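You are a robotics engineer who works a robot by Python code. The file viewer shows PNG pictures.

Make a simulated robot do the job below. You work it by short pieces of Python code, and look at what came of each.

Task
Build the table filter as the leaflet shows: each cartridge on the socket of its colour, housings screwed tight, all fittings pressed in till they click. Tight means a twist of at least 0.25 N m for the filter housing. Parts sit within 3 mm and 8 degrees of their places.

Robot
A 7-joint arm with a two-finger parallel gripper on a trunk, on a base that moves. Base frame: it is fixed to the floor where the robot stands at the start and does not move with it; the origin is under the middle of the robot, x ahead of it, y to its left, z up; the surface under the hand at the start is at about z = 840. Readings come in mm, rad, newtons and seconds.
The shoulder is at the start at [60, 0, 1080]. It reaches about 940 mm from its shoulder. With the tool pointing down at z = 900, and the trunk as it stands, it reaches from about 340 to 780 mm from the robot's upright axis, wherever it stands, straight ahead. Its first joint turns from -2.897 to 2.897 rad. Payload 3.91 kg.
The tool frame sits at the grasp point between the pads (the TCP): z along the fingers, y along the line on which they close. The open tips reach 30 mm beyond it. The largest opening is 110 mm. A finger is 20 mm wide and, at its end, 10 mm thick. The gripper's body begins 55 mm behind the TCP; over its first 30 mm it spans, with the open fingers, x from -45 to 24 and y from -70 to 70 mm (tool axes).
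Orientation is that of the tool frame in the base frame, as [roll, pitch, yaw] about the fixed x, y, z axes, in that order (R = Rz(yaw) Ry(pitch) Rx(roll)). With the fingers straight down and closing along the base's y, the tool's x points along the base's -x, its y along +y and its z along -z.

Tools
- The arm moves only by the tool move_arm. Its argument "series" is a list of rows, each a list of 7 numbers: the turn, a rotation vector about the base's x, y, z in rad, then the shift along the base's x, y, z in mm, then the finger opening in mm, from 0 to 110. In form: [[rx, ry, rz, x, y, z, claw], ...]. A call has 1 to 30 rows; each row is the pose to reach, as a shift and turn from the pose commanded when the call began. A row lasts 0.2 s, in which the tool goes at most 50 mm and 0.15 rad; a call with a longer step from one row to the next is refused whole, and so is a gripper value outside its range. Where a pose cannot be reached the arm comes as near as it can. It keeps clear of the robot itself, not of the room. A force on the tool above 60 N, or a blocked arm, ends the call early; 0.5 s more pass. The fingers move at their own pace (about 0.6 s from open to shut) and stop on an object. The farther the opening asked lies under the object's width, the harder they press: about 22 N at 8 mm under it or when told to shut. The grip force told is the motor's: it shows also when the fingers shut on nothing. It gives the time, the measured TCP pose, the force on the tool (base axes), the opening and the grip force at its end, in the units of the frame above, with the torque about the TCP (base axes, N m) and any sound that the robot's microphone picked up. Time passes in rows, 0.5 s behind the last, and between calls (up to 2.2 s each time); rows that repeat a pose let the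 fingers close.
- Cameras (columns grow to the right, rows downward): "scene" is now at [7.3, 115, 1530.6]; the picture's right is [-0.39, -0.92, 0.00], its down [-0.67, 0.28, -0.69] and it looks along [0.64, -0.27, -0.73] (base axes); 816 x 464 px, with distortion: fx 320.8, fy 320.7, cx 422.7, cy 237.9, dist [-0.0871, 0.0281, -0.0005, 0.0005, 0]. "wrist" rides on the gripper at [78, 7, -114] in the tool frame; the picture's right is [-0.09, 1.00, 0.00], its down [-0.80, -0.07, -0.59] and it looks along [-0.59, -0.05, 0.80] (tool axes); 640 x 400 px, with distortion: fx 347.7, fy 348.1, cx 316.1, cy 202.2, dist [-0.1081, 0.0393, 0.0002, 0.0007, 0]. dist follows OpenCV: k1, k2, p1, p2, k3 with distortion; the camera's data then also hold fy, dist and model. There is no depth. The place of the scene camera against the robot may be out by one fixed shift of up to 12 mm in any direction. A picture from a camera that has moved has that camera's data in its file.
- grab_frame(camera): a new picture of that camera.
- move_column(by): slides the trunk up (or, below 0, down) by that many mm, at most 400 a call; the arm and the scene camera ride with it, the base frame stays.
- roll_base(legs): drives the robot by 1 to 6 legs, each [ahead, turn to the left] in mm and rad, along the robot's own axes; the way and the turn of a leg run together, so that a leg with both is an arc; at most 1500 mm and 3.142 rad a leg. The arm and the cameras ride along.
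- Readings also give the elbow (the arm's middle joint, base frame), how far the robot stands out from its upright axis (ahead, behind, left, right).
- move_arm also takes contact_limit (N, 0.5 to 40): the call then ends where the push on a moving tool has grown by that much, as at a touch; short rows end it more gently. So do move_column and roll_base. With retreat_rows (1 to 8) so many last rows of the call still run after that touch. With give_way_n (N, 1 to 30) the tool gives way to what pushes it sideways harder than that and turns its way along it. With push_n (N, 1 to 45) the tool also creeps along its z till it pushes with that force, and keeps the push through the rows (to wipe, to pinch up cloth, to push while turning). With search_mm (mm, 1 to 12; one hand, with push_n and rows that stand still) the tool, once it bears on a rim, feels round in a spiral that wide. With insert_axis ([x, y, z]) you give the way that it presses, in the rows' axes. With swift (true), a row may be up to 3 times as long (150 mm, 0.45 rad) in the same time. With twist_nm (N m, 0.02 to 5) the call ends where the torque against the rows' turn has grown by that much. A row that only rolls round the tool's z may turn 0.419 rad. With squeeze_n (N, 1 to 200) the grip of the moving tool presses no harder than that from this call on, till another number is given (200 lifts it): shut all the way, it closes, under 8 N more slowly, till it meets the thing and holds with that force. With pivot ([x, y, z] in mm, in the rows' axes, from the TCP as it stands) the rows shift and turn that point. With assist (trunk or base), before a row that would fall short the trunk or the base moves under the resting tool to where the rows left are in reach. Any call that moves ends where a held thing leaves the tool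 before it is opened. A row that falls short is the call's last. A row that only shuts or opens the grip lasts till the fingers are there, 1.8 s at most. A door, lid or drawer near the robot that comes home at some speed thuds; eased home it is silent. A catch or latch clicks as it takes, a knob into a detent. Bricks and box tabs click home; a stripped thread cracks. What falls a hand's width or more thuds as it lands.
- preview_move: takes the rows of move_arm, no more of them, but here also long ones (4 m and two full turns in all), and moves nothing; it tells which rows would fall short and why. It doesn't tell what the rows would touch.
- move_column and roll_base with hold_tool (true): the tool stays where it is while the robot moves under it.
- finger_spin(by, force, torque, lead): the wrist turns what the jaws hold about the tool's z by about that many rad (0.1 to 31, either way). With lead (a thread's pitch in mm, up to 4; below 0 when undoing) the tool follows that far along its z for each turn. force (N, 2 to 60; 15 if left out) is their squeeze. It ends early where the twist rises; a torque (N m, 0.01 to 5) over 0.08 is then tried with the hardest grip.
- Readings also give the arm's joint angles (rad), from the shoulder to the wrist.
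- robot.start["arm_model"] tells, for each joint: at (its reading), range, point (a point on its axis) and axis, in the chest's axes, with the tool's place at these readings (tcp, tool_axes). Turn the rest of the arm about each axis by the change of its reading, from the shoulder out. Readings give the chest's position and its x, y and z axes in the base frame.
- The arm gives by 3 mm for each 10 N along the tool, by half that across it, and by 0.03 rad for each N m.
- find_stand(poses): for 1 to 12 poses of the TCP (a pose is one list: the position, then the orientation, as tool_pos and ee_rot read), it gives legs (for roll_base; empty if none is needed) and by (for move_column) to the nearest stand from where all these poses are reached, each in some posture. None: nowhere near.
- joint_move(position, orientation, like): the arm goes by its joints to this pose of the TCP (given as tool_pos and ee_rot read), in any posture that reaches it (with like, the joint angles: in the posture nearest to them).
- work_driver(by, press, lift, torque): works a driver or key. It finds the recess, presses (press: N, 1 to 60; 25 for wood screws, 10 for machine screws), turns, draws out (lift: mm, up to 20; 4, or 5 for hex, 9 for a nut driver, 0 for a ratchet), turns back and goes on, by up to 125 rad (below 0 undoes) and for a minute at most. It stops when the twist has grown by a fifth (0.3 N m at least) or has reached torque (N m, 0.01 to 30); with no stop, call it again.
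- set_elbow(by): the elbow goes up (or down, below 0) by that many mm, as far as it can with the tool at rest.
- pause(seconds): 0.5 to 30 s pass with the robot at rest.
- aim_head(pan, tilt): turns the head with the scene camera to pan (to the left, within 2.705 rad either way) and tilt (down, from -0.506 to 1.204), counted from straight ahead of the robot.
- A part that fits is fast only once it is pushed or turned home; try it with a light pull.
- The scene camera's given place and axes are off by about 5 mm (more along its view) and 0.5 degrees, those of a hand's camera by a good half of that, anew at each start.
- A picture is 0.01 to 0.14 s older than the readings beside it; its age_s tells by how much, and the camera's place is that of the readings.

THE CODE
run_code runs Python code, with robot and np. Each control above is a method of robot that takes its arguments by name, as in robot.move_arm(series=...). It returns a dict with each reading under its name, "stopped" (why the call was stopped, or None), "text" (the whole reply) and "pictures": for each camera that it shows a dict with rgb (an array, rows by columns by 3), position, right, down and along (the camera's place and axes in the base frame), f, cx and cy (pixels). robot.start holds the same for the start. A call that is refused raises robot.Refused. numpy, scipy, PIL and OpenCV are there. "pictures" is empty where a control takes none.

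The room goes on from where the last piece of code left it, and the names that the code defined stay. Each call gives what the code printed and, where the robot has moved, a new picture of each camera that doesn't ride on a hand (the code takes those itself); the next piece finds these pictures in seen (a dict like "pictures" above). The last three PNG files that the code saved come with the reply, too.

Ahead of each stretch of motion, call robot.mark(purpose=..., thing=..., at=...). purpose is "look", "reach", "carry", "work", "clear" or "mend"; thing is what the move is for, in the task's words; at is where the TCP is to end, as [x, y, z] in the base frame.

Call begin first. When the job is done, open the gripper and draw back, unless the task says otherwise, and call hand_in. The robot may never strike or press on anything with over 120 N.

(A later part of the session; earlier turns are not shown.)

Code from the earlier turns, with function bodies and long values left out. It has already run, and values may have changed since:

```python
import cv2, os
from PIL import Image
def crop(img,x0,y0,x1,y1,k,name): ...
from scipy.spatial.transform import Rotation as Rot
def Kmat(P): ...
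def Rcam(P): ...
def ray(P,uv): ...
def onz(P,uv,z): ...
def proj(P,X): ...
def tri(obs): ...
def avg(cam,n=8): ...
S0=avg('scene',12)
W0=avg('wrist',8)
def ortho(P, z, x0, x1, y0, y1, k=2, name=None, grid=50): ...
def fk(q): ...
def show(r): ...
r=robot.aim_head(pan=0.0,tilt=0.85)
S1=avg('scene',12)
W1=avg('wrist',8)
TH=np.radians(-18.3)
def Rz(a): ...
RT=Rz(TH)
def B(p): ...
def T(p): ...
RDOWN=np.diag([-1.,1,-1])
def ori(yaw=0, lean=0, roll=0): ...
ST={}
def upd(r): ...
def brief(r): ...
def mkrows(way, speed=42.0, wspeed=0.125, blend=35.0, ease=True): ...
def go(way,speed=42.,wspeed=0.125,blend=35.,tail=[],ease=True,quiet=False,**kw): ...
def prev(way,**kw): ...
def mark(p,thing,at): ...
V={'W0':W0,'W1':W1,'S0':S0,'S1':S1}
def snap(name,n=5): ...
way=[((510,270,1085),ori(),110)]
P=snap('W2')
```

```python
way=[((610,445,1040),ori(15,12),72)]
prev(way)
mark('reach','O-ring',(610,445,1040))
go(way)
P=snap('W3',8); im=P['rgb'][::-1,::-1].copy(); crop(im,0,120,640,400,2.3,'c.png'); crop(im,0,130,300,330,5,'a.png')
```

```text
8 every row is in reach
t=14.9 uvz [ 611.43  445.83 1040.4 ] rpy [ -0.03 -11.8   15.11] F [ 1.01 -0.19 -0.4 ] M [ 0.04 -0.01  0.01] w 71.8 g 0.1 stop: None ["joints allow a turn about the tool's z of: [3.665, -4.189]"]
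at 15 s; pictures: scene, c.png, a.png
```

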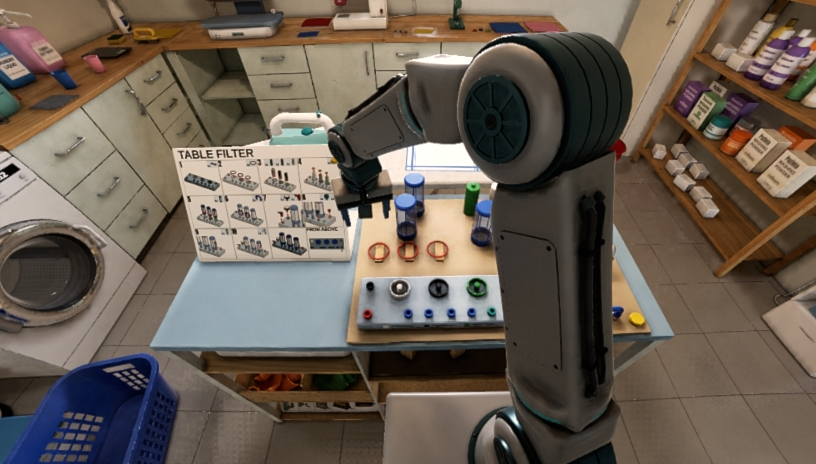

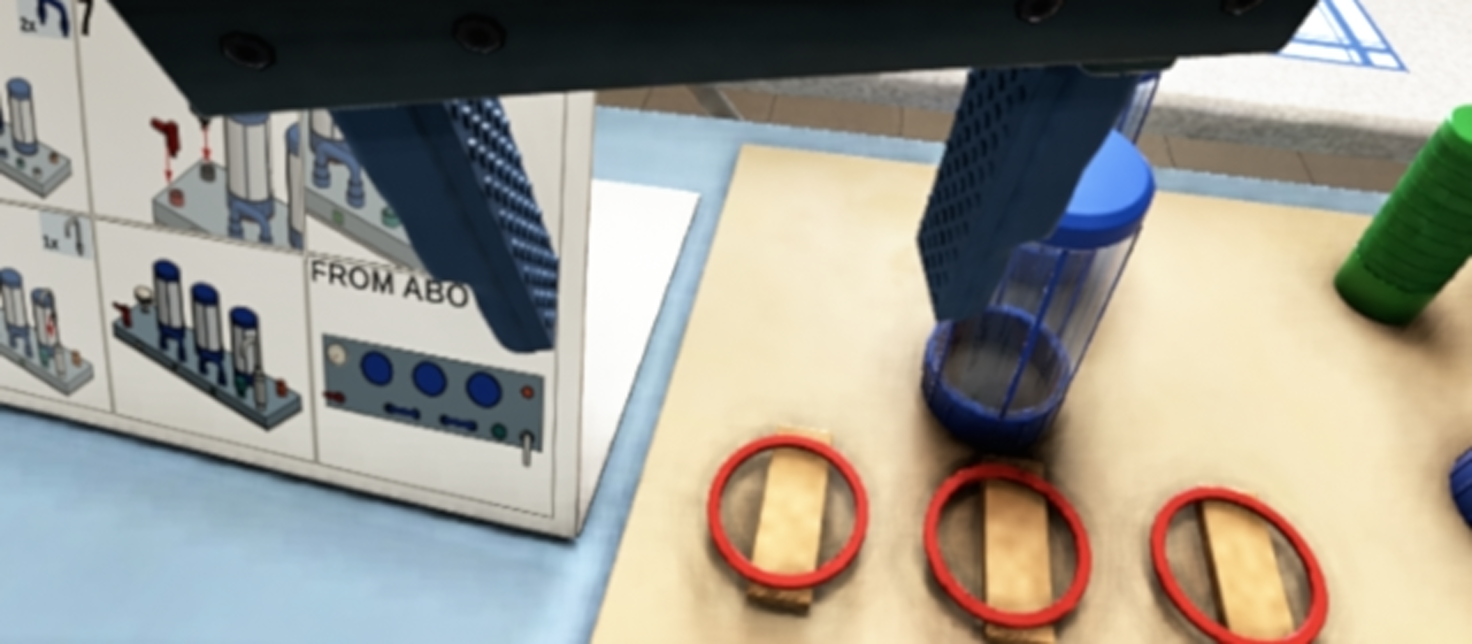

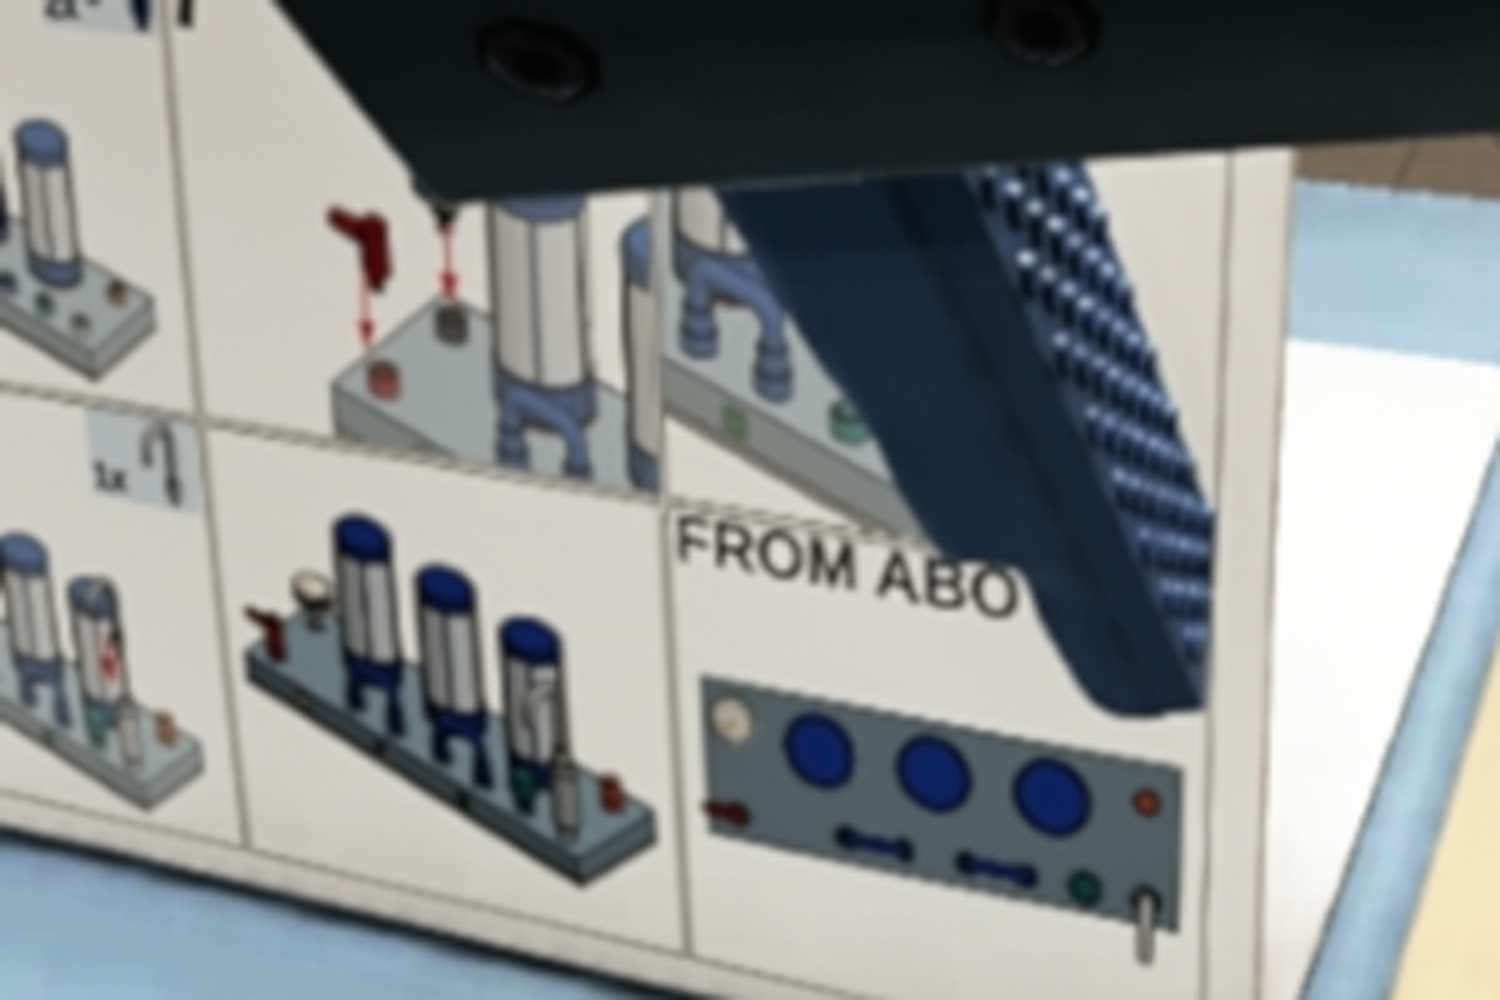

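```python
def px(uv,k,x0=0,y0=0): return np.array([(uv[0]+.5)/k-.5+x0,(uv[1]+.5)/k-.5+y0])
def pxf(uv,k,x0=0,y0=0):
    p=px(uv,k,x0,y0); return np.array([639-p[0],399-p[1]])
O={}
def add(view,k,d,f=px,**kw):
    for n,uv in d.items(): O.setdefault(n,{})[view]=f(uv,k,**kw)
add('W0',2,dict(gauge=(564,286),pO=(869,367),pT=(1000,272),pB4=(1070,292),pB3=(1135,311),pB2=(1204,329),sW=(1218,436),capA=(568,464),capC=(358,54),teal=(638,405),riser=(516,429),cBR=(810,386),orange=(439,247),elb=(690,313)))
add('W1',2.3,dict(gauge=(592,228),pO=(1017,206),pW=(1033,19),pT=(1150,10),sG=(1183,168),gG=(1191,177),capA=(701,463),capB=(788,529),capC=(284,47),teal=(746,358),riser=(591,418),ring3=(1253,397),ring2=(1395,383),cBR=(954,265),orange=(447,233),elb=(754,211)))
add('W2',2.3,dict(pO=(379,201),sG=(546,156),gG=(543,163),sW=(1027,119),gW=(1030,126),pK=(1204,142),ring3=(779,408),ring2=(938,392),teal=(193,360),capA=(221,464),cBR=(362,264),cBL=(1226,200),elb=(123,210)))
add('W3',2.3,dict(ring1=(788,511),ring2=(1008,546),ring3=(1239,569)),f=pxf,y0=120)
X={}
for n,o in O.items():
    if len(o)>1:
        x,res=tri([(V[v],uv) for v,uv in o.items()]); X[n]=T(x); print(n,T(x),list(o),res)
for v in ['W0','W1','W2','W3']:
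    P=V[v]; print(v,P['tR'].T@(P['position']-P['tp']),np.degrees(Rot.from_matrix(P['tR'].T@Rcam(P)).as_euler('xyz')))
def orthoT(P,z,u0,u1,v0,v1,k=4,name=None,grid=10,img=None):
    us=u1-np.arange(int((u1-u0)*k))/k; vs=v1-np.arange(int((v1-v0)*k))/k
    U,Vv=np.meshgrid(us,vs,indexing='ij')
    pts=np.stack([U.ravel(),Vv.ravel(),np.full(U.size,z)],1)@RT.T
    uv=projf(P,pts)
    im=cv2.remap(P['rgb'] if img is None else img,uv[:,0].reshape(U.shape).astype('f'),uv[:,1].reshape(U.shape).astype('f'),cv2.INTER_CUBIC)
    im=np.ascontiguousarray(im)
    if grid:
        ov=im.copy()
        for x in np.arange(np.ceil(u0/grid)*grid,u1,grid):
            r=int(round((u1-x)*k)); cv2.line(ov,(0,r),(im.shape[1],r),(255,255,0),1)
            for q in (im,ov): cv2.putText(q,'%d'%x,(2,r-2),0,.4,(255,0,255),1)
        for y in np.arange(np.ceil(v0/grid)*grid,v1,grid):
            r=int(round((v1-y)*k)); cv2.line(ov,(r,0),(r,im.shape[0]),(255,255,0),1)
            for q in (im,ov): cv2.putText(q,'%d'%y,(r+2,12),0,.4,(255,0,255),1)
        im=cv2.addWeighted(im,.7,ov,.3,0)
    if name: Image.fromarray(im).save(name)
    return im
def projf(P,pts):
    c=(np.atleast_2d(pts)-np.array(P['position']))@Rcam(P)
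    a=c[:,0]/c[:,2];b=c[:,1]/c[:,2];r2=a*a+b*b;k1,k2,p1,p2,k3=P['dist']
    g=1+k1*r2+k2*r2*r2
    u=P['f']*(a*g+2*p1*a*b+p2*(r2+2*a*a))+P['cx']; v=P['fy']*(b*g+p1*(r2+2*b*b)+2*p2*a*b)+P['cy']
    u[c[:,2]<=0]=-99
    return np.stack([u,v],1)
crop(V['W2']['rgb'],130,0,560,130,3.5,'a.png')
crop(V['W0']['rgb'],400,80,640,260,6,'b.png')
crop(V['W1']['rgb'],400,0,640,260,5,'c.png')
```

```text
gauge [504.6  -47.93 894.06] ['W0', 'W1'] [array([-0.5,  0.5]), array([ 0.4, -0.7])]
pO [515.71 132.17 892.16] ['W0', 'W1', 'W2'] [array([-0.3,  0.4]), array([ 0.1, -0.6]), array([0.1, 0. ])]
pT [444.7  181.07 885.26] ['W0', 'W1'] [array([-0.5,  0.3]), array([ 0.6, -0.6])]
sW [508.92 382.88 893.33] ['W0', 'W2'] [array([ 0.3, -0.3]), array([-0.2,  0.6])]
capA [654.03 -21.94 862.58] ['W0', 'W1', 'W2'] [array([-0.6,  0.3]), array([ 0.6, -1.3]), array([-0.1,  0.8])]
capC [ 418.99 -167.83  863.57] ['W0', 'W1'] [array([-0.8,  0.8]), array([ 0.4, -1. ])]
teal [581.09  10.26 881.13] ['W0', 'W1', 'W2'] [array([-0.6,  0.7]), array([ 0.4, -1.2]), array([0. , 0.3])]
riser [577.31 -58.96 928.95] ['W0', 'W1'] [array([-0.5,  0.6]), array([ 0.4, -0.7])]
cBR [544.86 109.44 879.32] ['W0', 'W1', 'W2'] [array([-0.6,  0.9]), array([ 0.2, -1.1]), array([ 0.1, -0.2])]
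orange [ 503.31 -116.8   880.01] ['W0', 'W1'] [array([-0.2,  0.2]), array([ 0.1, -0.2])]
elb [506.59  21.52 890.53] ['W0', 'W1', 'W2'] [array([-0.7,  0.2]), array([ 0.8, -0.9]), array([-0.1,  0.5])]
sG [506.46 202.2  891.35] ['W1', 'W2'] [array([-0.,  0.]), array([-0., -0.])]
gG [507.54 202.31 898.84] ['W1', 'W2'] [array([ 0.1, -0.5]), array([0. , 0.5])]
ring3 [646.04 284.43 861.54] ['W1', 'W2', 'W3'] [array([ 0.1, -0.7]), array([ 0.2, -0.8]), array([-0.5,  2.4])]
ring2 [643.46 363.53 862.85] ['W1', 'W2', 'W3'] [array([ 0.2, -1.5]), array([ 0.3, -0.5]), array([-0.9,  3. ])]
W0 [  76.8     9.8  -115.61] [-36.4    0.1   95.09]
W1 [  77.78    7.72 -115.61] [-36.38   0.06  95.  ]
W2 [  77.68    8.32 -116.04] [-36.47  -0.03  95.11]
W3 [  77.26    8.75 -113.51] [-36.49   0.12  95.06]
at 15 s; pictures: a.png, b.png, c.png
```

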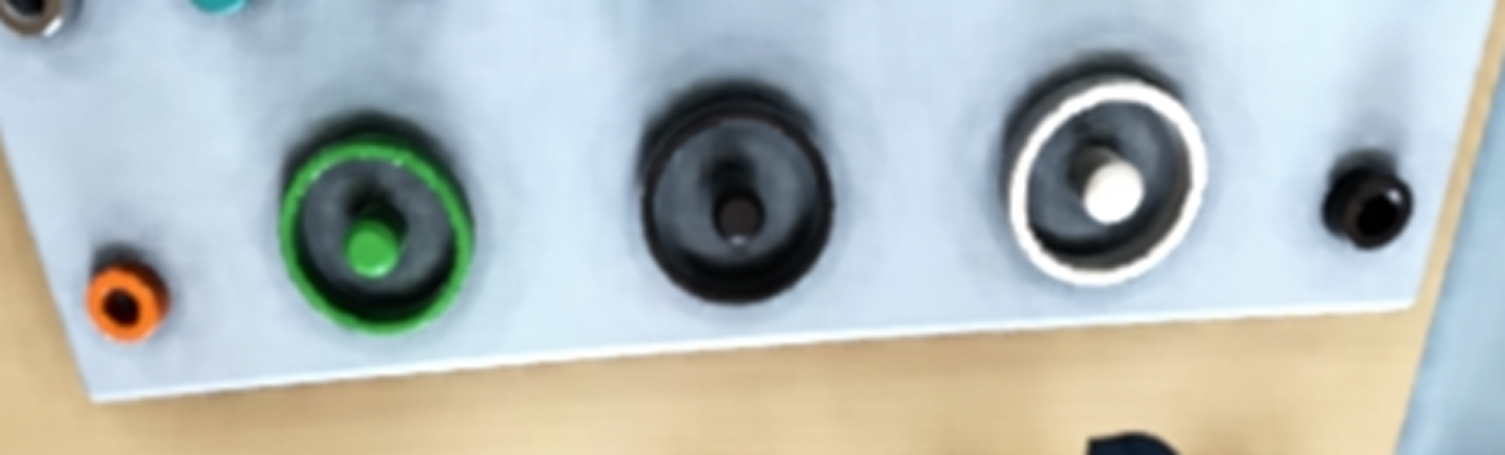

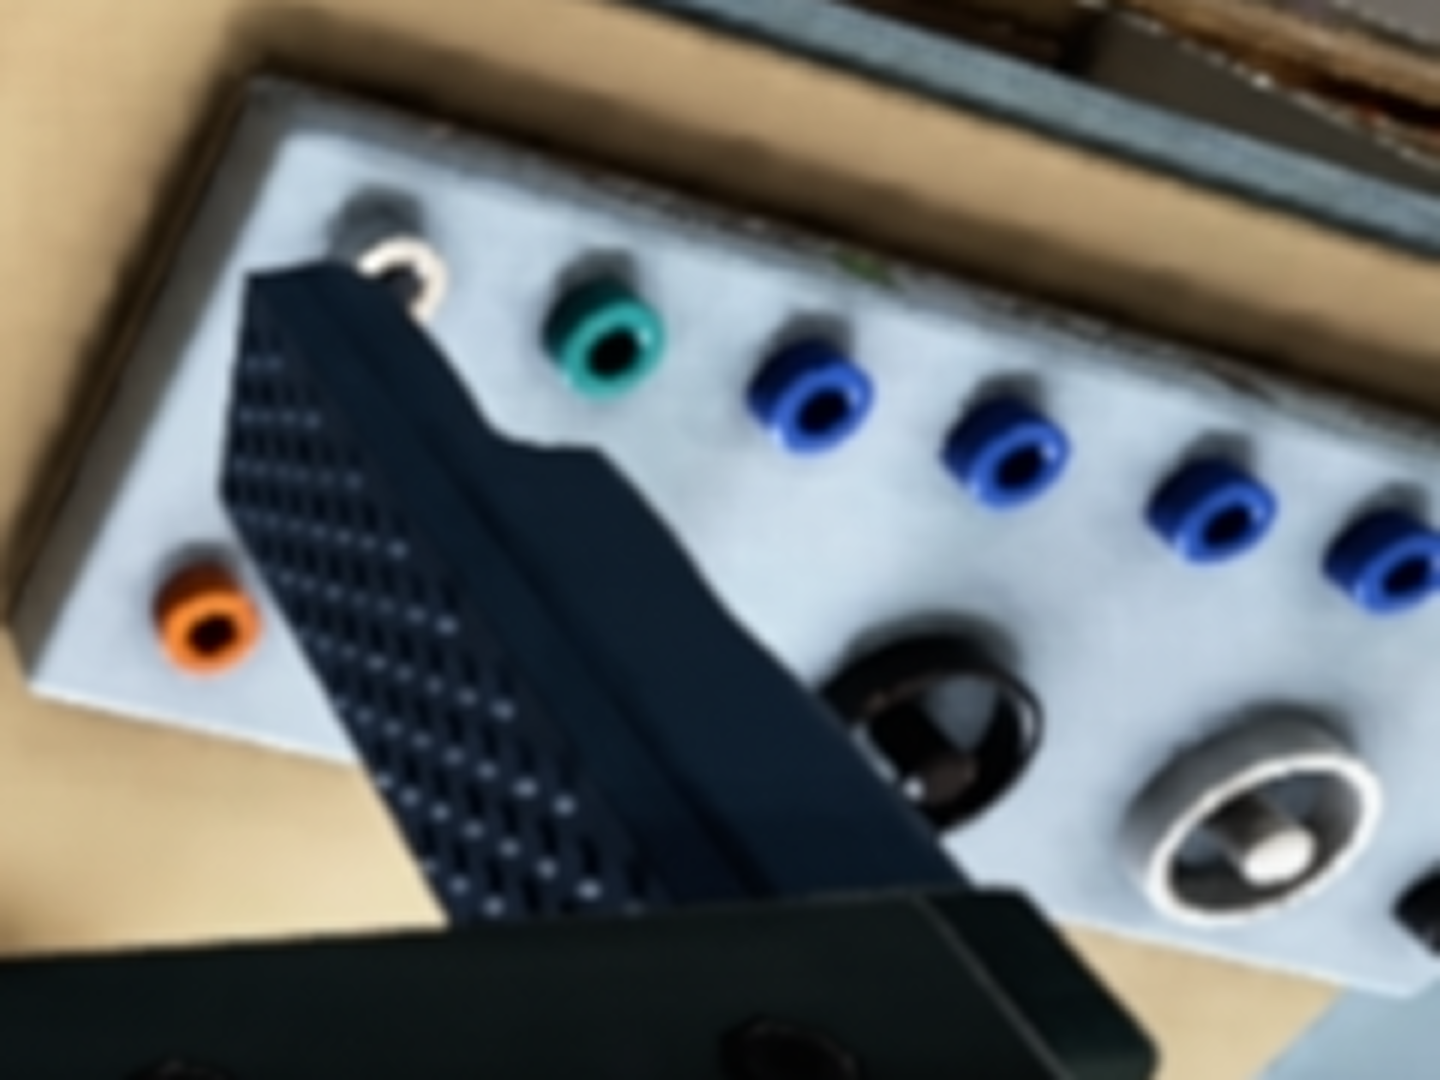

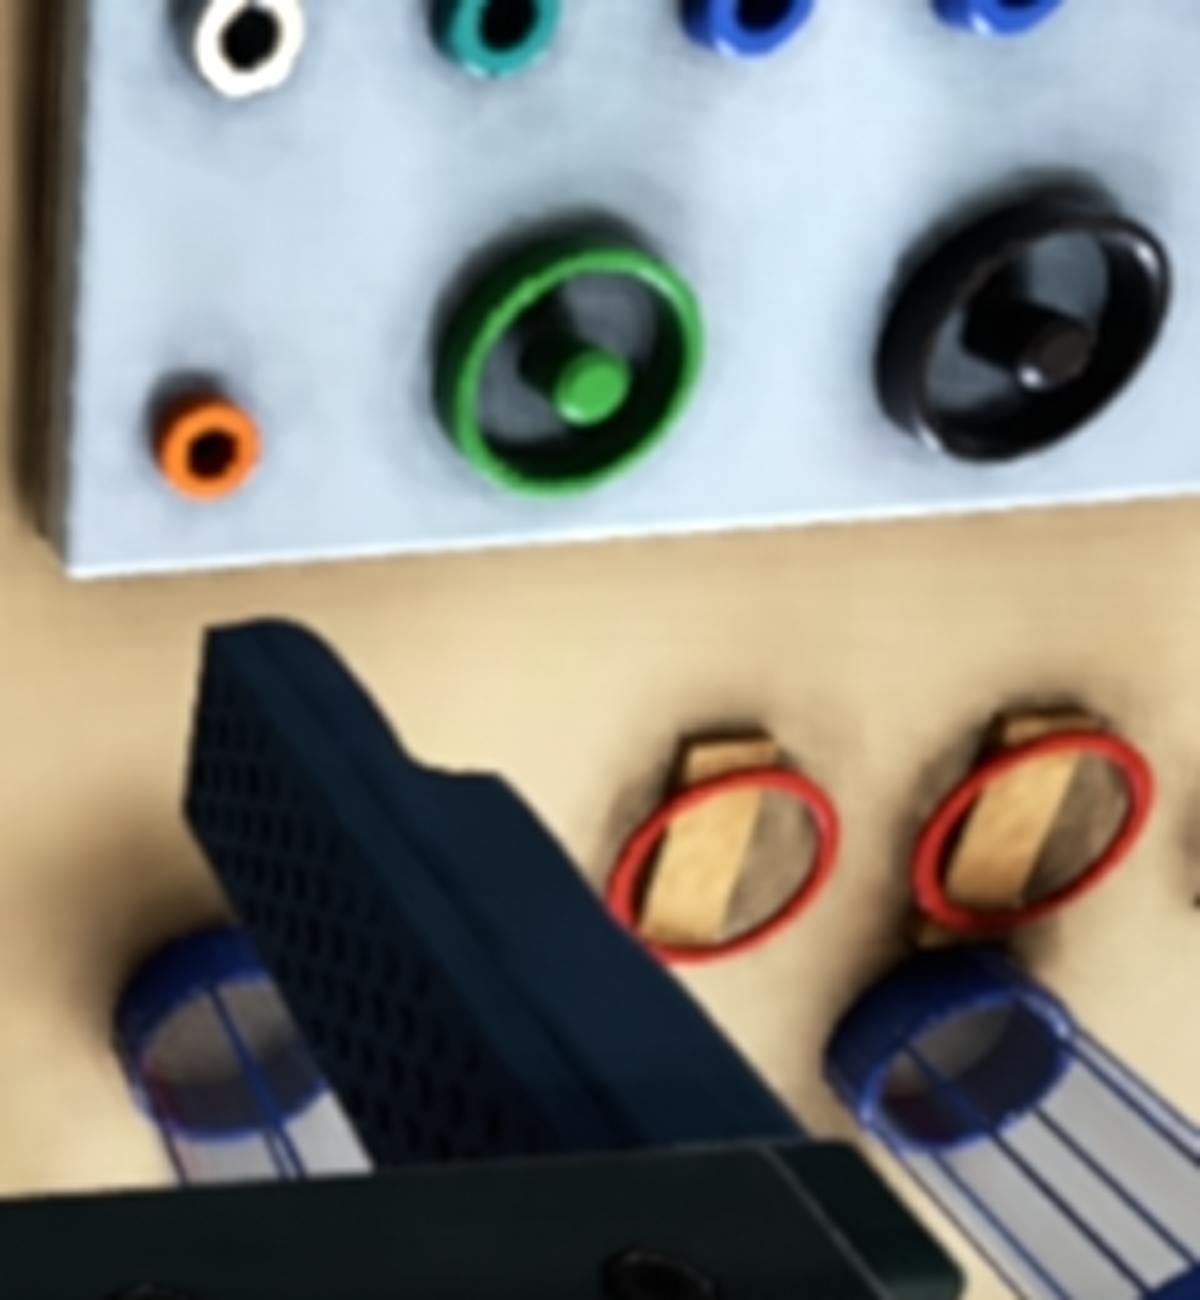

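```python
from scipy.optimize import least_squares
from scipy.ndimage import map_coordinates, gaussian_filter1d
for i in range(3):
    g=robot.grab_frame(camera='wrist'); print(g['pictures']['wrist']['position'],[k for k in g if k!='pictures'])
def chan(P,c):
    f=P['rgb'].astype(float);R,G,Bl=f[...,0],f[...,1],f[...,2]
    return {'lum':(R+G+Bl)/3,'red':R-G,'green':G-(R+Bl)/2,'G':G,'R':R,'B':Bl,'max':f.max(2),'yel':(R+G)/2-Bl,'blue':Bl-R,'teal':G-R,'min':f.min(2)}[c]
def circfit(P,c,r,ch,mode,d=3.,arc=None,it=3,fixr=False,n=60):
    # c in table coords; mode 'ridge', 'valley', 'up' (brighter outward), 'down'
    I=chan(P,ch); c=np.array(c,float).copy()
    ang=np.radians(np.linspace(*arc,n)) if arc is not None else np.linspace(0,2*np.pi,n,endpoint=False)
    D=np.stack([np.cos(ang),np.sin(ang),0*ang],1)
    for k in range(it):
        ts=np.linspace(-d,d,41)
        pts=c+D[:,None,:]*(r+ts)[None,:,None]
        uv=projf(P,pts.reshape(-1,3)@RT.T)
        ok=((uv[:,0]>0)&(uv[:,0]<I.shape[1]-1)&(uv[:,1]>0)&(uv[:,1]<I.shape[0]-1)).reshape(len(ang),-1).all(1)
        val=map_coordinates(I,[uv[:,1],uv[:,0]],order=3,mode='nearest').reshape(len(ang),-1)
        if mode=='ridge': s=val-np.maximum(val[:,:3].mean(1),val[:,-3:].mean(1))[:,None]
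        elif mode=='valley': s=-val+np.minimum(val[:,:3].mean(1),val[:,-3:].mean(1))[:,None]
        else: s=gaussian_filter1d(val,1.,axis=1,order=1,mode='nearest')*(1 if mode=='up' else -1)
        mx=s.max(1); wg=np.clip(s-.5*mx[:,None],0,None)
        t=(wg*ts).sum(1)/(wg.sum(1)+1e-9); ok&=mx>.3*np.median(mx[ok])
        A=np.c_[D[:,:2],np.ones(len(ang))] if not fixr else D[:,:2]
        w=ok.astype(float)
        for j in range(6):
            x=np.linalg.lstsq(A*w[:,None],t*w,rcond=None)[0]; e=t-A@x
            sg=max(1.48*np.median(np.abs(e[ok])),.03); w=ok/np.sqrt(1+(e/(2*sg))**2)
        c[:2]+=x[:2]
        if not fixr: r+=x[2]
    return c,r,sg,int(ok.sum())
OB={}   # name -> view -> (pixel, sigma)
def obs(name,view,c,r,ch,mode,sig=.25,**kw):
    P=V[view]
    if name in O and view in O[name] and c is None: c=T(onz(P,O[name][view],X[name][2]))
    c,r,sg,n=circfit(P,c,r,ch,mode,**kw); OB.setdefault(name,{})[view]=(projf(P,B(c))[0],sig)
    print(name,view,c,'r=%.2f sg=%.2f n=%d'%(r,sg,n)); return c,r
X['ring1']=np.array([0,0,862.]);X['pW']=np.array([0,0,892.]);X['pK']=np.array([0,0,892.]);X['gW']=np.array([0,0,899.]);X['capB']=np.array([0,0,863.])
for n in ['pB4','pB3','pB2','pT']: X[n]=np.array([0,0,892.])
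for v in ['W0','W1']: obs('gauge',v,None,16.5,'lum','down',d=2.5)
for v in ['W0','W1','W2']: obs('pO',v,None,4.2,'R','up',d=2.5)
for v in ['W0','W2']: obs('sW',v,None,22,'lum','ridge',d=4)
for v in ['W1','W2']: obs('sG',v,None,22,'G','ridge',d=4)
for v in ['W1','W2']: obs('gG',v,None,6,'G','down',d=2.5,sig=.5)
obs('gW','W2',None,6,'lum','down',d=2.5)
for v in ['W1','W2','W3']:
    for n in ['ring1','ring2','ring3']:
        if v in O[n]: obs(n,v,None,27,'red','ridge',d=5)
obs('pW','W1',None,4.2,'R','up',d=2.5)
for n in ['pT','pB4','pB3','pB2']: obs(n,'W0',None,4.2,'max','up',d=2.5)
obs('pT','W1',None,4.2,'max','up',d=2.5,sig=.6)
```

```text
[ 622.3  245.6 1135.7] ['stopped', 'text', 'taken']
[ 622.3  245.6 1135.7] ['stopped', 'text', 'taken']
[ 622.3  245.6 1135.7] ['stopped', 'text', 'taken']
gauge W0 [504.78 -47.85 894.06] r=16.79 sg=0.09 n=60
gauge W1 [505.82 -48.99 894.06] r=16.76 sg=0.10 n=60
pO W0 [517.57 134.21 892.16] r=4.54 sg=0.14 n=60
pO W1 [517.4  132.09 892.16] r=4.91 sg=0.06 n=60
pO W2 [515.94 131.8  892.16] r=4.75 sg=0.14 n=60
sW W0 [512.72 387.89 893.33] r=22.73 sg=0.24 n=52
sW W2 [510.29 383.14 893.33] r=22.39 sg=0.10 n=60
sG W1 [512.28 206.79 891.35] r=25.56 sg=0.93 n=57
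sG W2 [513.59 200.11 891.35] r=27.98 sg=1.92 n=45
gG W1 [509.2  203.02 898.84] r=6.33 sg=0.36 n=60
gG W2 [507.88 202.4  898.84] r=6.15 sg=0.41 n=60
gW W2 [509.82 382.66 899.  ] r=7.07 sg=0.11 n=60
ring2 W1 [646.32 364.03 862.85] r=26.60 sg=0.14 n=57
ring3 W1 [649.28 285.22 861.54] r=26.65 sg=0.19 n=57
ring2 W2 [645.45 363.53 862.85] r=26.64 sg=0.11 n=60
ring3 W2 [648.34 283.94 861.54] r=26.67 sg=0.09 n=60
ring1 W3 [644.33 441.47 862.  ] r=26.49 sg=0.07 n=60
ring2 W3 [642.89 364.8  862.85] r=26.37 sg=0.08 n=60
ring3 W3 [645.75 285.67 861.54] r=26.37 sg=0.07 n=48
pW W1 [443.   133.46 892.  ] r=5.09 sg=0.11 n=46
pT W0 [444.44 180.86 892.  ] r=4.78 sg=0.07 n=60
pB4 W0 [445.03 226.28 892.  ] r=4.65 sg=0.04 n=60
pB3 W0 [445.75 271.68 892.  ] r=4.54 sg=0.10 n=60
pB2 W0 [446.5 322.1 892. ] r=4.40 sg=0.12 n=60
pT W1 [443.77 178.65 892.  ] r=5.08 sg=0.10 n=37
at 15 s; pictures: none, as the robot has not moved
```

```python
for v in ['W1','W2']: obs('sG',v,None,22.5,'green','ridge',d=4)
for v,c in [('W0',(654,-22,863)),('W1',(655,-23,863)),('W2',(654,-22,863))]: obs('capA',v,c,15,'yel','down',d=3,arc=(-80,80),sig=.5,fixr=True)
for v in V:
    if v[0]=='W': V[v].setdefault('pos0',np.array(V[v]['position'],float)); V[v].setdefault('R0',Rcam(V[v]))
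def wviews(): return [v for v in V if v[0]=='W']
def givenX():
    t=np.mean([V[v]['tR'].T@(V[v]['pos0']-V[v]['tp']) for v in wviews()],0)
    R=Rot.from_matrix(np.array([V[v]['tR'].T@V[v]['R0'] for v in wviews()])).mean().as_matrix(); return t,R
def fused(P,tg,Rg):
    # tool pose, mean of the tool reading and of the camera's reading
    R2=P['R0']@Rg.T; R=Rot.from_matrix(np.array([P['tR'],R2])).mean().as_matrix()
    return (P['tp']+P['pos0']-R@tg)/2,R
def setcam(P,p,R,tc,Rc):
    P['position']=p+R@tc; M=R@Rc; P['right'],P['down'],P['along']=M[:,0],M[:,1],M[:,2]; P['fp']=p;P['fR']=R
CAL={}
RAD={}
def BA(extra=None,sp=.5,sr=.001,verbose=True):
    tg,Rg=givenX(); vs=[v for v in wviews() if any(v in o for o in OB.values())]; names=list(OB)
    F={v:fused(V[v],tg,Rg) for v in wviews()}
    x0=np.r_[np.zeros(6),np.zeros(6*len(vs)),np.concatenate([T(onz(V[list(OB[n])[0]],OB[n][list(OB[n])[0]][0],X[n][2])) for n in names])]
    z0={n:X[n][2] for n in names}
    def unpack(x):
        tc=tg+x[:3];Rc=Rg@Rot.from_rotvec(x[3:6]*1e-3).as_matrix();C={}
        for i,v in enumerate(vs):
            d=x[6+6*i:12+6*i];Q={k:V[v][k] for k in ['f','fy','cx','cy','dist']}
            setcam(Q,F[v][0]+d[:3],Rot.from_rotvec(d[3:]*1e-3).as_matrix()@F[v][1],tc,Rc);C[v]=Q
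        return tc,Rc,C,dict(zip(names,x[6+6*len(vs):].reshape(-1,3)))
    def res(x):
        tc,Rc,C,Y=unpack(x);out=[x[:3]/2.,x[3:6]/4.,(x[6:6+6*len(vs)].reshape(-1,6)/np.r_[[sp]*3,[sr*1e3]*3]).ravel()]
        for v in vs:
            ns=[n for n in names if v in OB[n]]
            uv=projf(C[v],np.array([Y[n] for n in ns])@RT.T)
            out.append(((uv-np.array([OB[n][v][0] for n in ns]))/np.array([OB[n][v][1] for n in ns])[:,None]).ravel())
        out.append(np.array([(Y[n][2]-z0[n])/15 for n in names]))
        if extra: out.append(np.array(extra(Y,tc,Rc),float))
        return np.concatenate(out)
    s=least_squares(res,x0,loss='soft_l1',f_scale=2.)
    tc,Rc,C,Y=unpack(s.x); cov=np.linalg.inv(s.jac.T@s.jac); sd=np.sqrt(np.diag(cov))
    CAL.update(tc=tc,Rc=Rc,tg=tg,Rg=Rg)
    for v in wviews():
        if v in C: V[v].update(C[v])
        else: setcam(V[v],*F[v],tc,Rc)
    X.update(Y)
    if verbose:
        print('cost',s.cost,'dcal',s.x[:6],'sd',sd[:6],'tc',tc)
        for i,v in enumerate(vs): print(v,s.x[6+6*i:12+6*i])
        for i,n in enumerate(names): print(n,Y[n],'sd',sd[6+6*len(vs)+3*i:][:3],{v:list(np.round(projf(V[v],B(Y[n]))[0]-o[0],1)) for v,o in OB[n].items()} if verbose>1 else '')
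    return s
def same(Y,ns,s=.2):
    ns=[n for n in ns if n in Y]; m=np.mean([Y[n][2] for n in ns]) if ns else 0; return [(Y[n][2]-m)/s for n in ns]
def extra(Y,tc,Rc): return same(Y,['ring1','ring2','ring3'])+same(Y,['sW','sG','sK'])+same(Y,['gW','gG','gK'])+same(Y,['pO','pT','pW','pB1','pB2','pB3','pB4','pK','pR'],.3)
np.set_printoptions(legacy='1.25')
s=BA(extra,verbose=2)
```

```text
sG W1 [508.92 203.88 891.35] r=22.21 sg=0.08 n=60
sG W2 [507.49 201.52 891.35] r=22.23 sg=0.10 n=60
capA W0 [656.06 -21.92 863.  ] r=15.00 sg=0.62 n=60
capA W1 [656.6  -23.58 863.  ] r=15.00 sg=0.27 n=60
capA W2 [655.02 -23.45 863.  ] r=15.00 sg=0.14 n=60
cost 2.983798540311951 dcal [ 0.35 -0.58  0.41  2.69 -0.41 -5.41] sd [1.57 1.5  1.71 3.23 1.9  1.82] tc [  77.73    8.07 -114.78]
W0 [-0.02 -0.14  0.12 -0.32  0.02  0.38]
W1 [-0.11  0.31 -0.06  0.45 -0.11 -0.28]
W2 [ 0.01 -0.18 -0.16 -0.18  0.25  0.13]
W3 [ 0.12  0.02  0.11 -0.04 -0.08 -0.01]
gauge [505.74 -50.05 890.37] sd [1.68 1.51 2.72] {'W0': [-0.1, 0.1], 'W1': [0.0, -0.1]}
pO [515.26 131.24 892.14] sd [1.56 1.58 1.9 ] {'W0': [-0.0, 0.0], 'W1': [0.0, -0.1], 'W2': [0.0, 0.1]}
sW [508.18 381.51 893.74] sd [1.63 1.63 1.91] {'W0': [0.0, -0.1], 'W2': [0.0, 0.0]}
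sG [505.83 201.36 893.72] sd [1.58 1.59 1.9 ] {'W1': [0.0, 0.0], 'W2': [-0.0, -0.0]}
gG [506.83 201.71 898.93] sd [1.6  1.61 2.01] {'W1': [0.0, -0.0], 'W2': [-0.0, 0.0]}
gW [507.81 381.19 898.93] sd [1.63 1.64 2.03] {'W2': [0.0, 0.0]}
ring2 [643.05 362.75 861.82] sd [1.76 1.57 2.02] {'W1': [-0.0, 0.0], 'W2': [-0.1, -0.1], 'W3': [0.1, 0.1]}
ring3 [645.72 283.55 861.76] sd [1.72 1.6  2.  ] {'W1': [0.0, 0.1], 'W2': [0.1, -0.0], 'W3': [-0.0, -0.0]}
ring1 [643.63 439.75 861.79] sd [1.79 1.6  2.02] {'W3': [0.0, -0.0]}
pW [441.24 132.37 892.14] sd [1.57 1.64 1.94] {'W1': [-0.0, 0.0]}
pT [442.03 177.19 892.14] sd [1.58 1.69 1.94] {'W0': [0.1, -0.0], 'W1': [-0.2, 0.3]}
pB4 [442.39 222.14 892.14] sd [1.6  1.79 1.94] {'W0': [0.0, -0.0]}
pB3 [442.83 267.06 892.14] sd [1.61 1.88 1.94] {'W0': [0.0, -0.0]}
pB2 [443.25 316.89 892.14] sd [1.63 2.01 1.94] {'W0': [-0.0, -0.0]}
capA [654.92 -23.55 862.39] sd [1.81 1.64 2.38] {'W0': [-0.0, 0.0], 'W1': [0.0, -0.1], 'W2': [0.0, 0.0]}
at 15 s; pictures: none, as the robot has not moved
```

```python
def toolpt(P,q): return P['fp']+np.atleast_2d(np.array(q,float))@P['fR'].T
def zoom(P,x0,y0,x1,y1,k,lines=[],gain=1.,gam=1.,name=None):
    M=np.array([[1/k,0,x0],[0,1/k,y0]])
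    im=cv2.warpAffine(P['rgb'],M,(int((x1-x0)*k),int((y1-y0)*k)),flags=cv2.INTER_CUBIC|cv2.WARP_INVERSE_MAP)
    im=np.clip(255*(gain*im/255.)**gam,0,255).astype(np.uint8)
    for L in lines:
        col=(255,0,255)
        if isinstance(L,tuple): L,col=L
        uv=(projf(P,L)-[x0,y0])*k
        if len(uv)==1: cv2.drawMarker(im,tuple(np.round(uv[0]).astype(int)),col,cv2.MARKER_CROSS,9,1)
        else: cv2.polylines(im,[np.round(uv*8).astype(np.int32)],False,col,1,cv2.LINE_AA,3)
    if name: Image.fromarray(im).save(name)
    return im
def fing(P,w=None):
    w=P['w'] if w is None else w; L=[]
    for s in (-1,1):
        y=s*w/2
        L.append(toolpt(P,[[10,y,-30],[10,y,30],[-10,y,30],[-10,y,-30]])); L.append(toolpt(P,[[10,y,30],[10,y+s*10,30],[10,y+s*10,10]]))
    return L
for nm,v,xs in [('a.png','W2',[(130,125),(420,105)]),('b.png','W3',[(175,125),(380,105)])]:
    P=V[v]; ims=[zoom(P,x,y,x+90,y+120,8,fing(P),gam=.55) for x,y in xs]; Image.fromarray(np.hstack(ims)).save(nm)
```

```text
at 15 s; pictures: a.png, b.png
```

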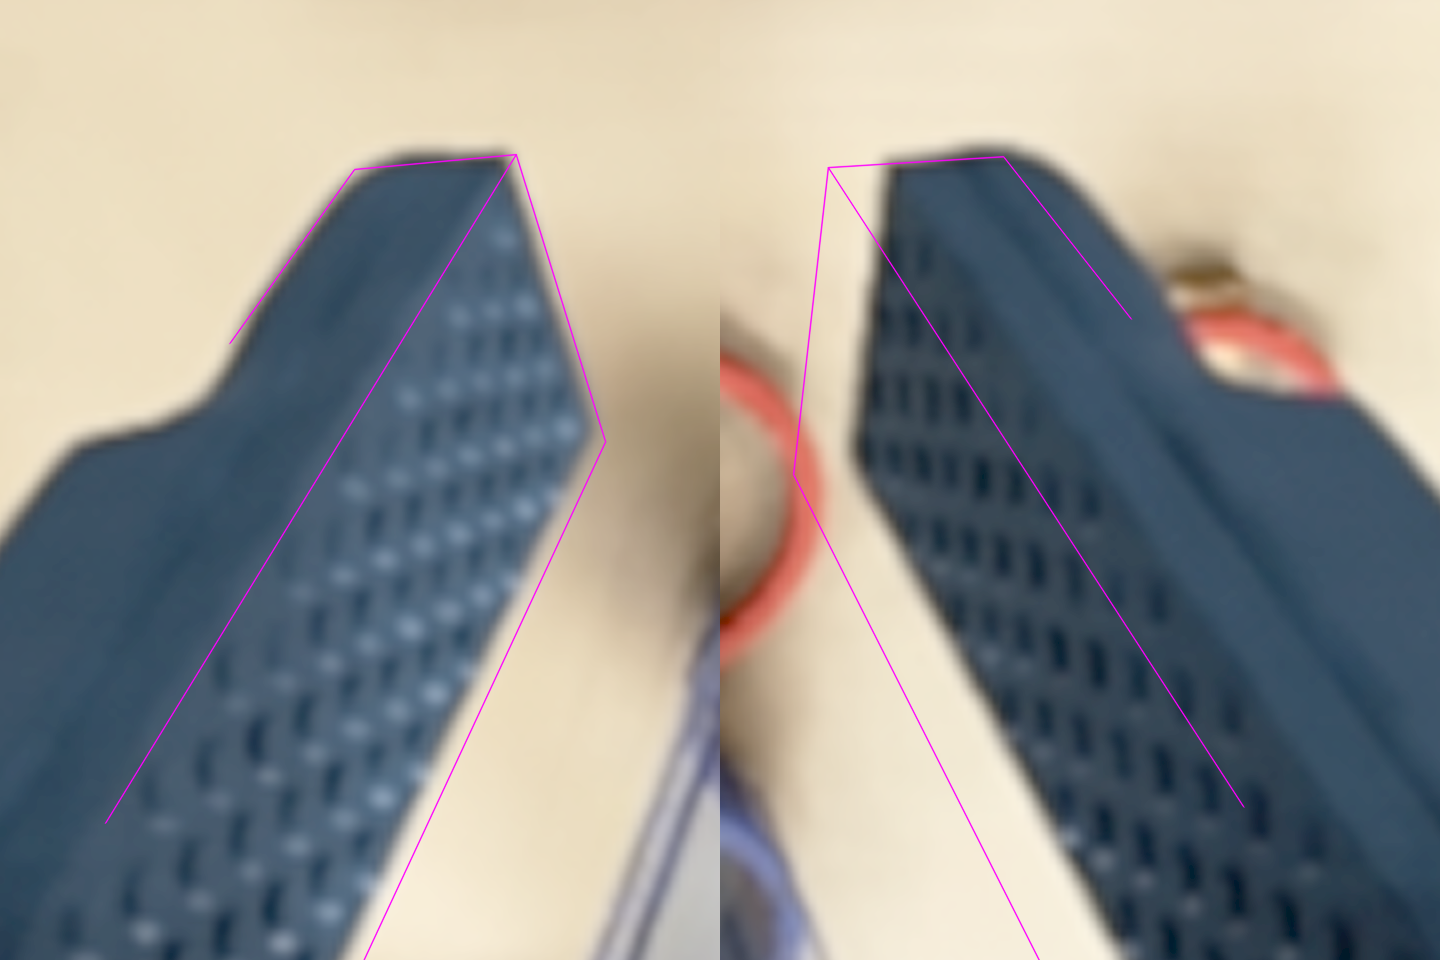

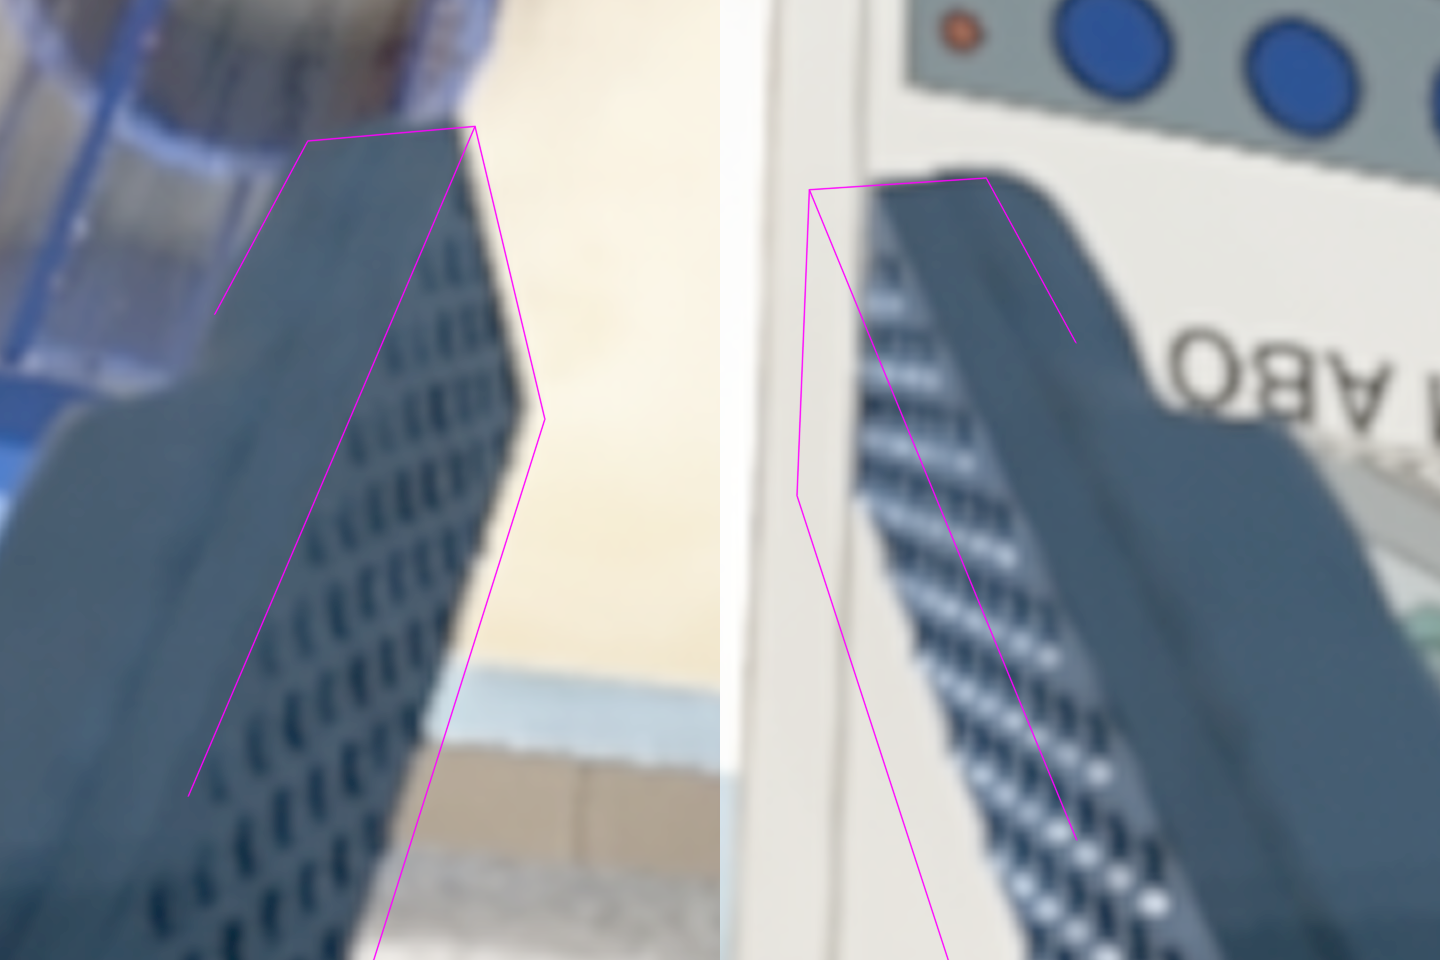

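```python
FO=[(110.2,-1,1,np.array([506,156])/8+[130,125]),(110.2,-1,-1,np.array([592,432])/8+[130,125]),(110.2,1,1,np.array([168,162])/8+[420,105]),(110.2,1,-1,np.array([133,460])/8+[420,105]),
    (71.8,-1,1,np.array([460,121])/8+[175,125]),(71.8,-1,-1,np.array([527,408])/8+[175,125]),(71.8,1,1,np.array([148,182])/8+[380,105]),(71.8,1,-1,np.array([136,490])/8+[380,105])]
def fres(tc,Rc,pr=False):
    Q={k:W0[k] for k in ['f','fy','cx','cy','dist']}; setcam(Q,np.zeros(3),np.eye(3),tc,Rc)
    def rr(a): return np.r_[((projf(Q,np.array([[sx*a[0],sy*(w/2+a[1]),a[2]] for w,sy,sx,_ in FO]))-np.array([f[3] for f in FO]))/.4).ravel(),(a[0]-10)/.5,(a[1]-0)/2,(a[2]-30)/.7]
    a=np.array([10,1,30.]); r0=rr(a); J=np.array([(rr(a+.01*e)-r0)/.01 for e in np.eye(3)]).T
    a=a-np.linalg.lstsq(J,r0,rcond=None)[0]
    if pr: print('finger',a,rr(a))
    return list(rr(a))
def extra(Y,tc,Rc): return same(Y,['ring1','ring2','ring3'])+same(Y,['sW','sG','sK'])+same(Y,['gW','gG','gK'])+same(Y,['pO','pT','pW','pB1','pB2','pB3','pB4','pK','pR'],.3)+fres(tc,Rc)
s=BA(extra,verbose=1); fres(CAL['tc'],CAL['Rc'],True)
def circ(c,r,n=48):
    a=np.linspace(0,2*np.pi,n+1); return (np.array(c,float)+np.stack([r*np.cos(a),r*np.sin(a),0*a],1))@RT.T
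orthoT(V['W3'],846,600,800,250,490,5,'a.png')
orthoT(V['W2'],846,600,800,130,420,5,'b.png')
orthoT(V['W2'],878,450,560,100,470,4,'c.png')
```

```text
cost 9.506529624881354 dcal [ 0.35 -1.79 -0.07  2.   -0.95 -6.07] sd [0.61 0.36 1.01 2.8  1.87 1.17] tc [  77.73    6.86 -115.26]
W0 [-0.17 -0.12  0.11 -0.25  0.13  0.51]
W1 [ 0.04  0.29 -0.01  0.47 -0.31 -0.38]
W2 [ 0.1  -0.2  -0.16 -0.19  0.17  0.09]
W3 [ 0.02  0.04  0.05  0.01 -0.02 -0.05]
gauge [505.96 -51.38 891.49] sd [1.11 0.54 2.12] 
pO [515.57 129.79 892.81] sd [0.76 0.52 1.19] 
sW [508.44 380.04 894.22] sd [0.81 0.67 1.27] 
sG [506.15 199.9  894.21] sd [0.76 0.53 1.24] 
gG [507.14 200.25 899.47] sd [0.82 0.6  1.41] 
gW [508.04 379.71 899.46] sd [0.83 0.71 1.44] 
ring2 [643.42 361.33 862.27] sd [1.   0.57 1.38] 
ring3 [646.11 282.1  862.24] sd [0.97 0.63 1.35] 
ring1 [643.98 438.36 862.25] sd [1.04 0.59 1.38] 
pW [441.56 130.86 892.81] sd [0.75 0.6  1.26] 
pT [442.36 175.65 892.82] sd [0.76 0.72 1.25] 
pB4 [442.7  220.55 892.81] sd [0.79 0.87 1.26] 
pB3 [443.11 265.41 892.81] sd [0.8  1.01 1.26] 
pB2 [443.51 315.15 892.81] sd [0.82 1.18 1.26] 
capA [655.18 -24.92 863.37] sd [1.22 0.75 1.72] 
finger [ 9.81  2.28 30.01] [-0.8  -1.13 -0.15  0.45  0.13 -0.13 -0.84  0.74  0.19  1.05  0.89  0.87  0.88  0.36 -0.45 -2.21 -0.39  1.14  0.01]
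at 15 s; pictures: a.png, b.png, c.png
```

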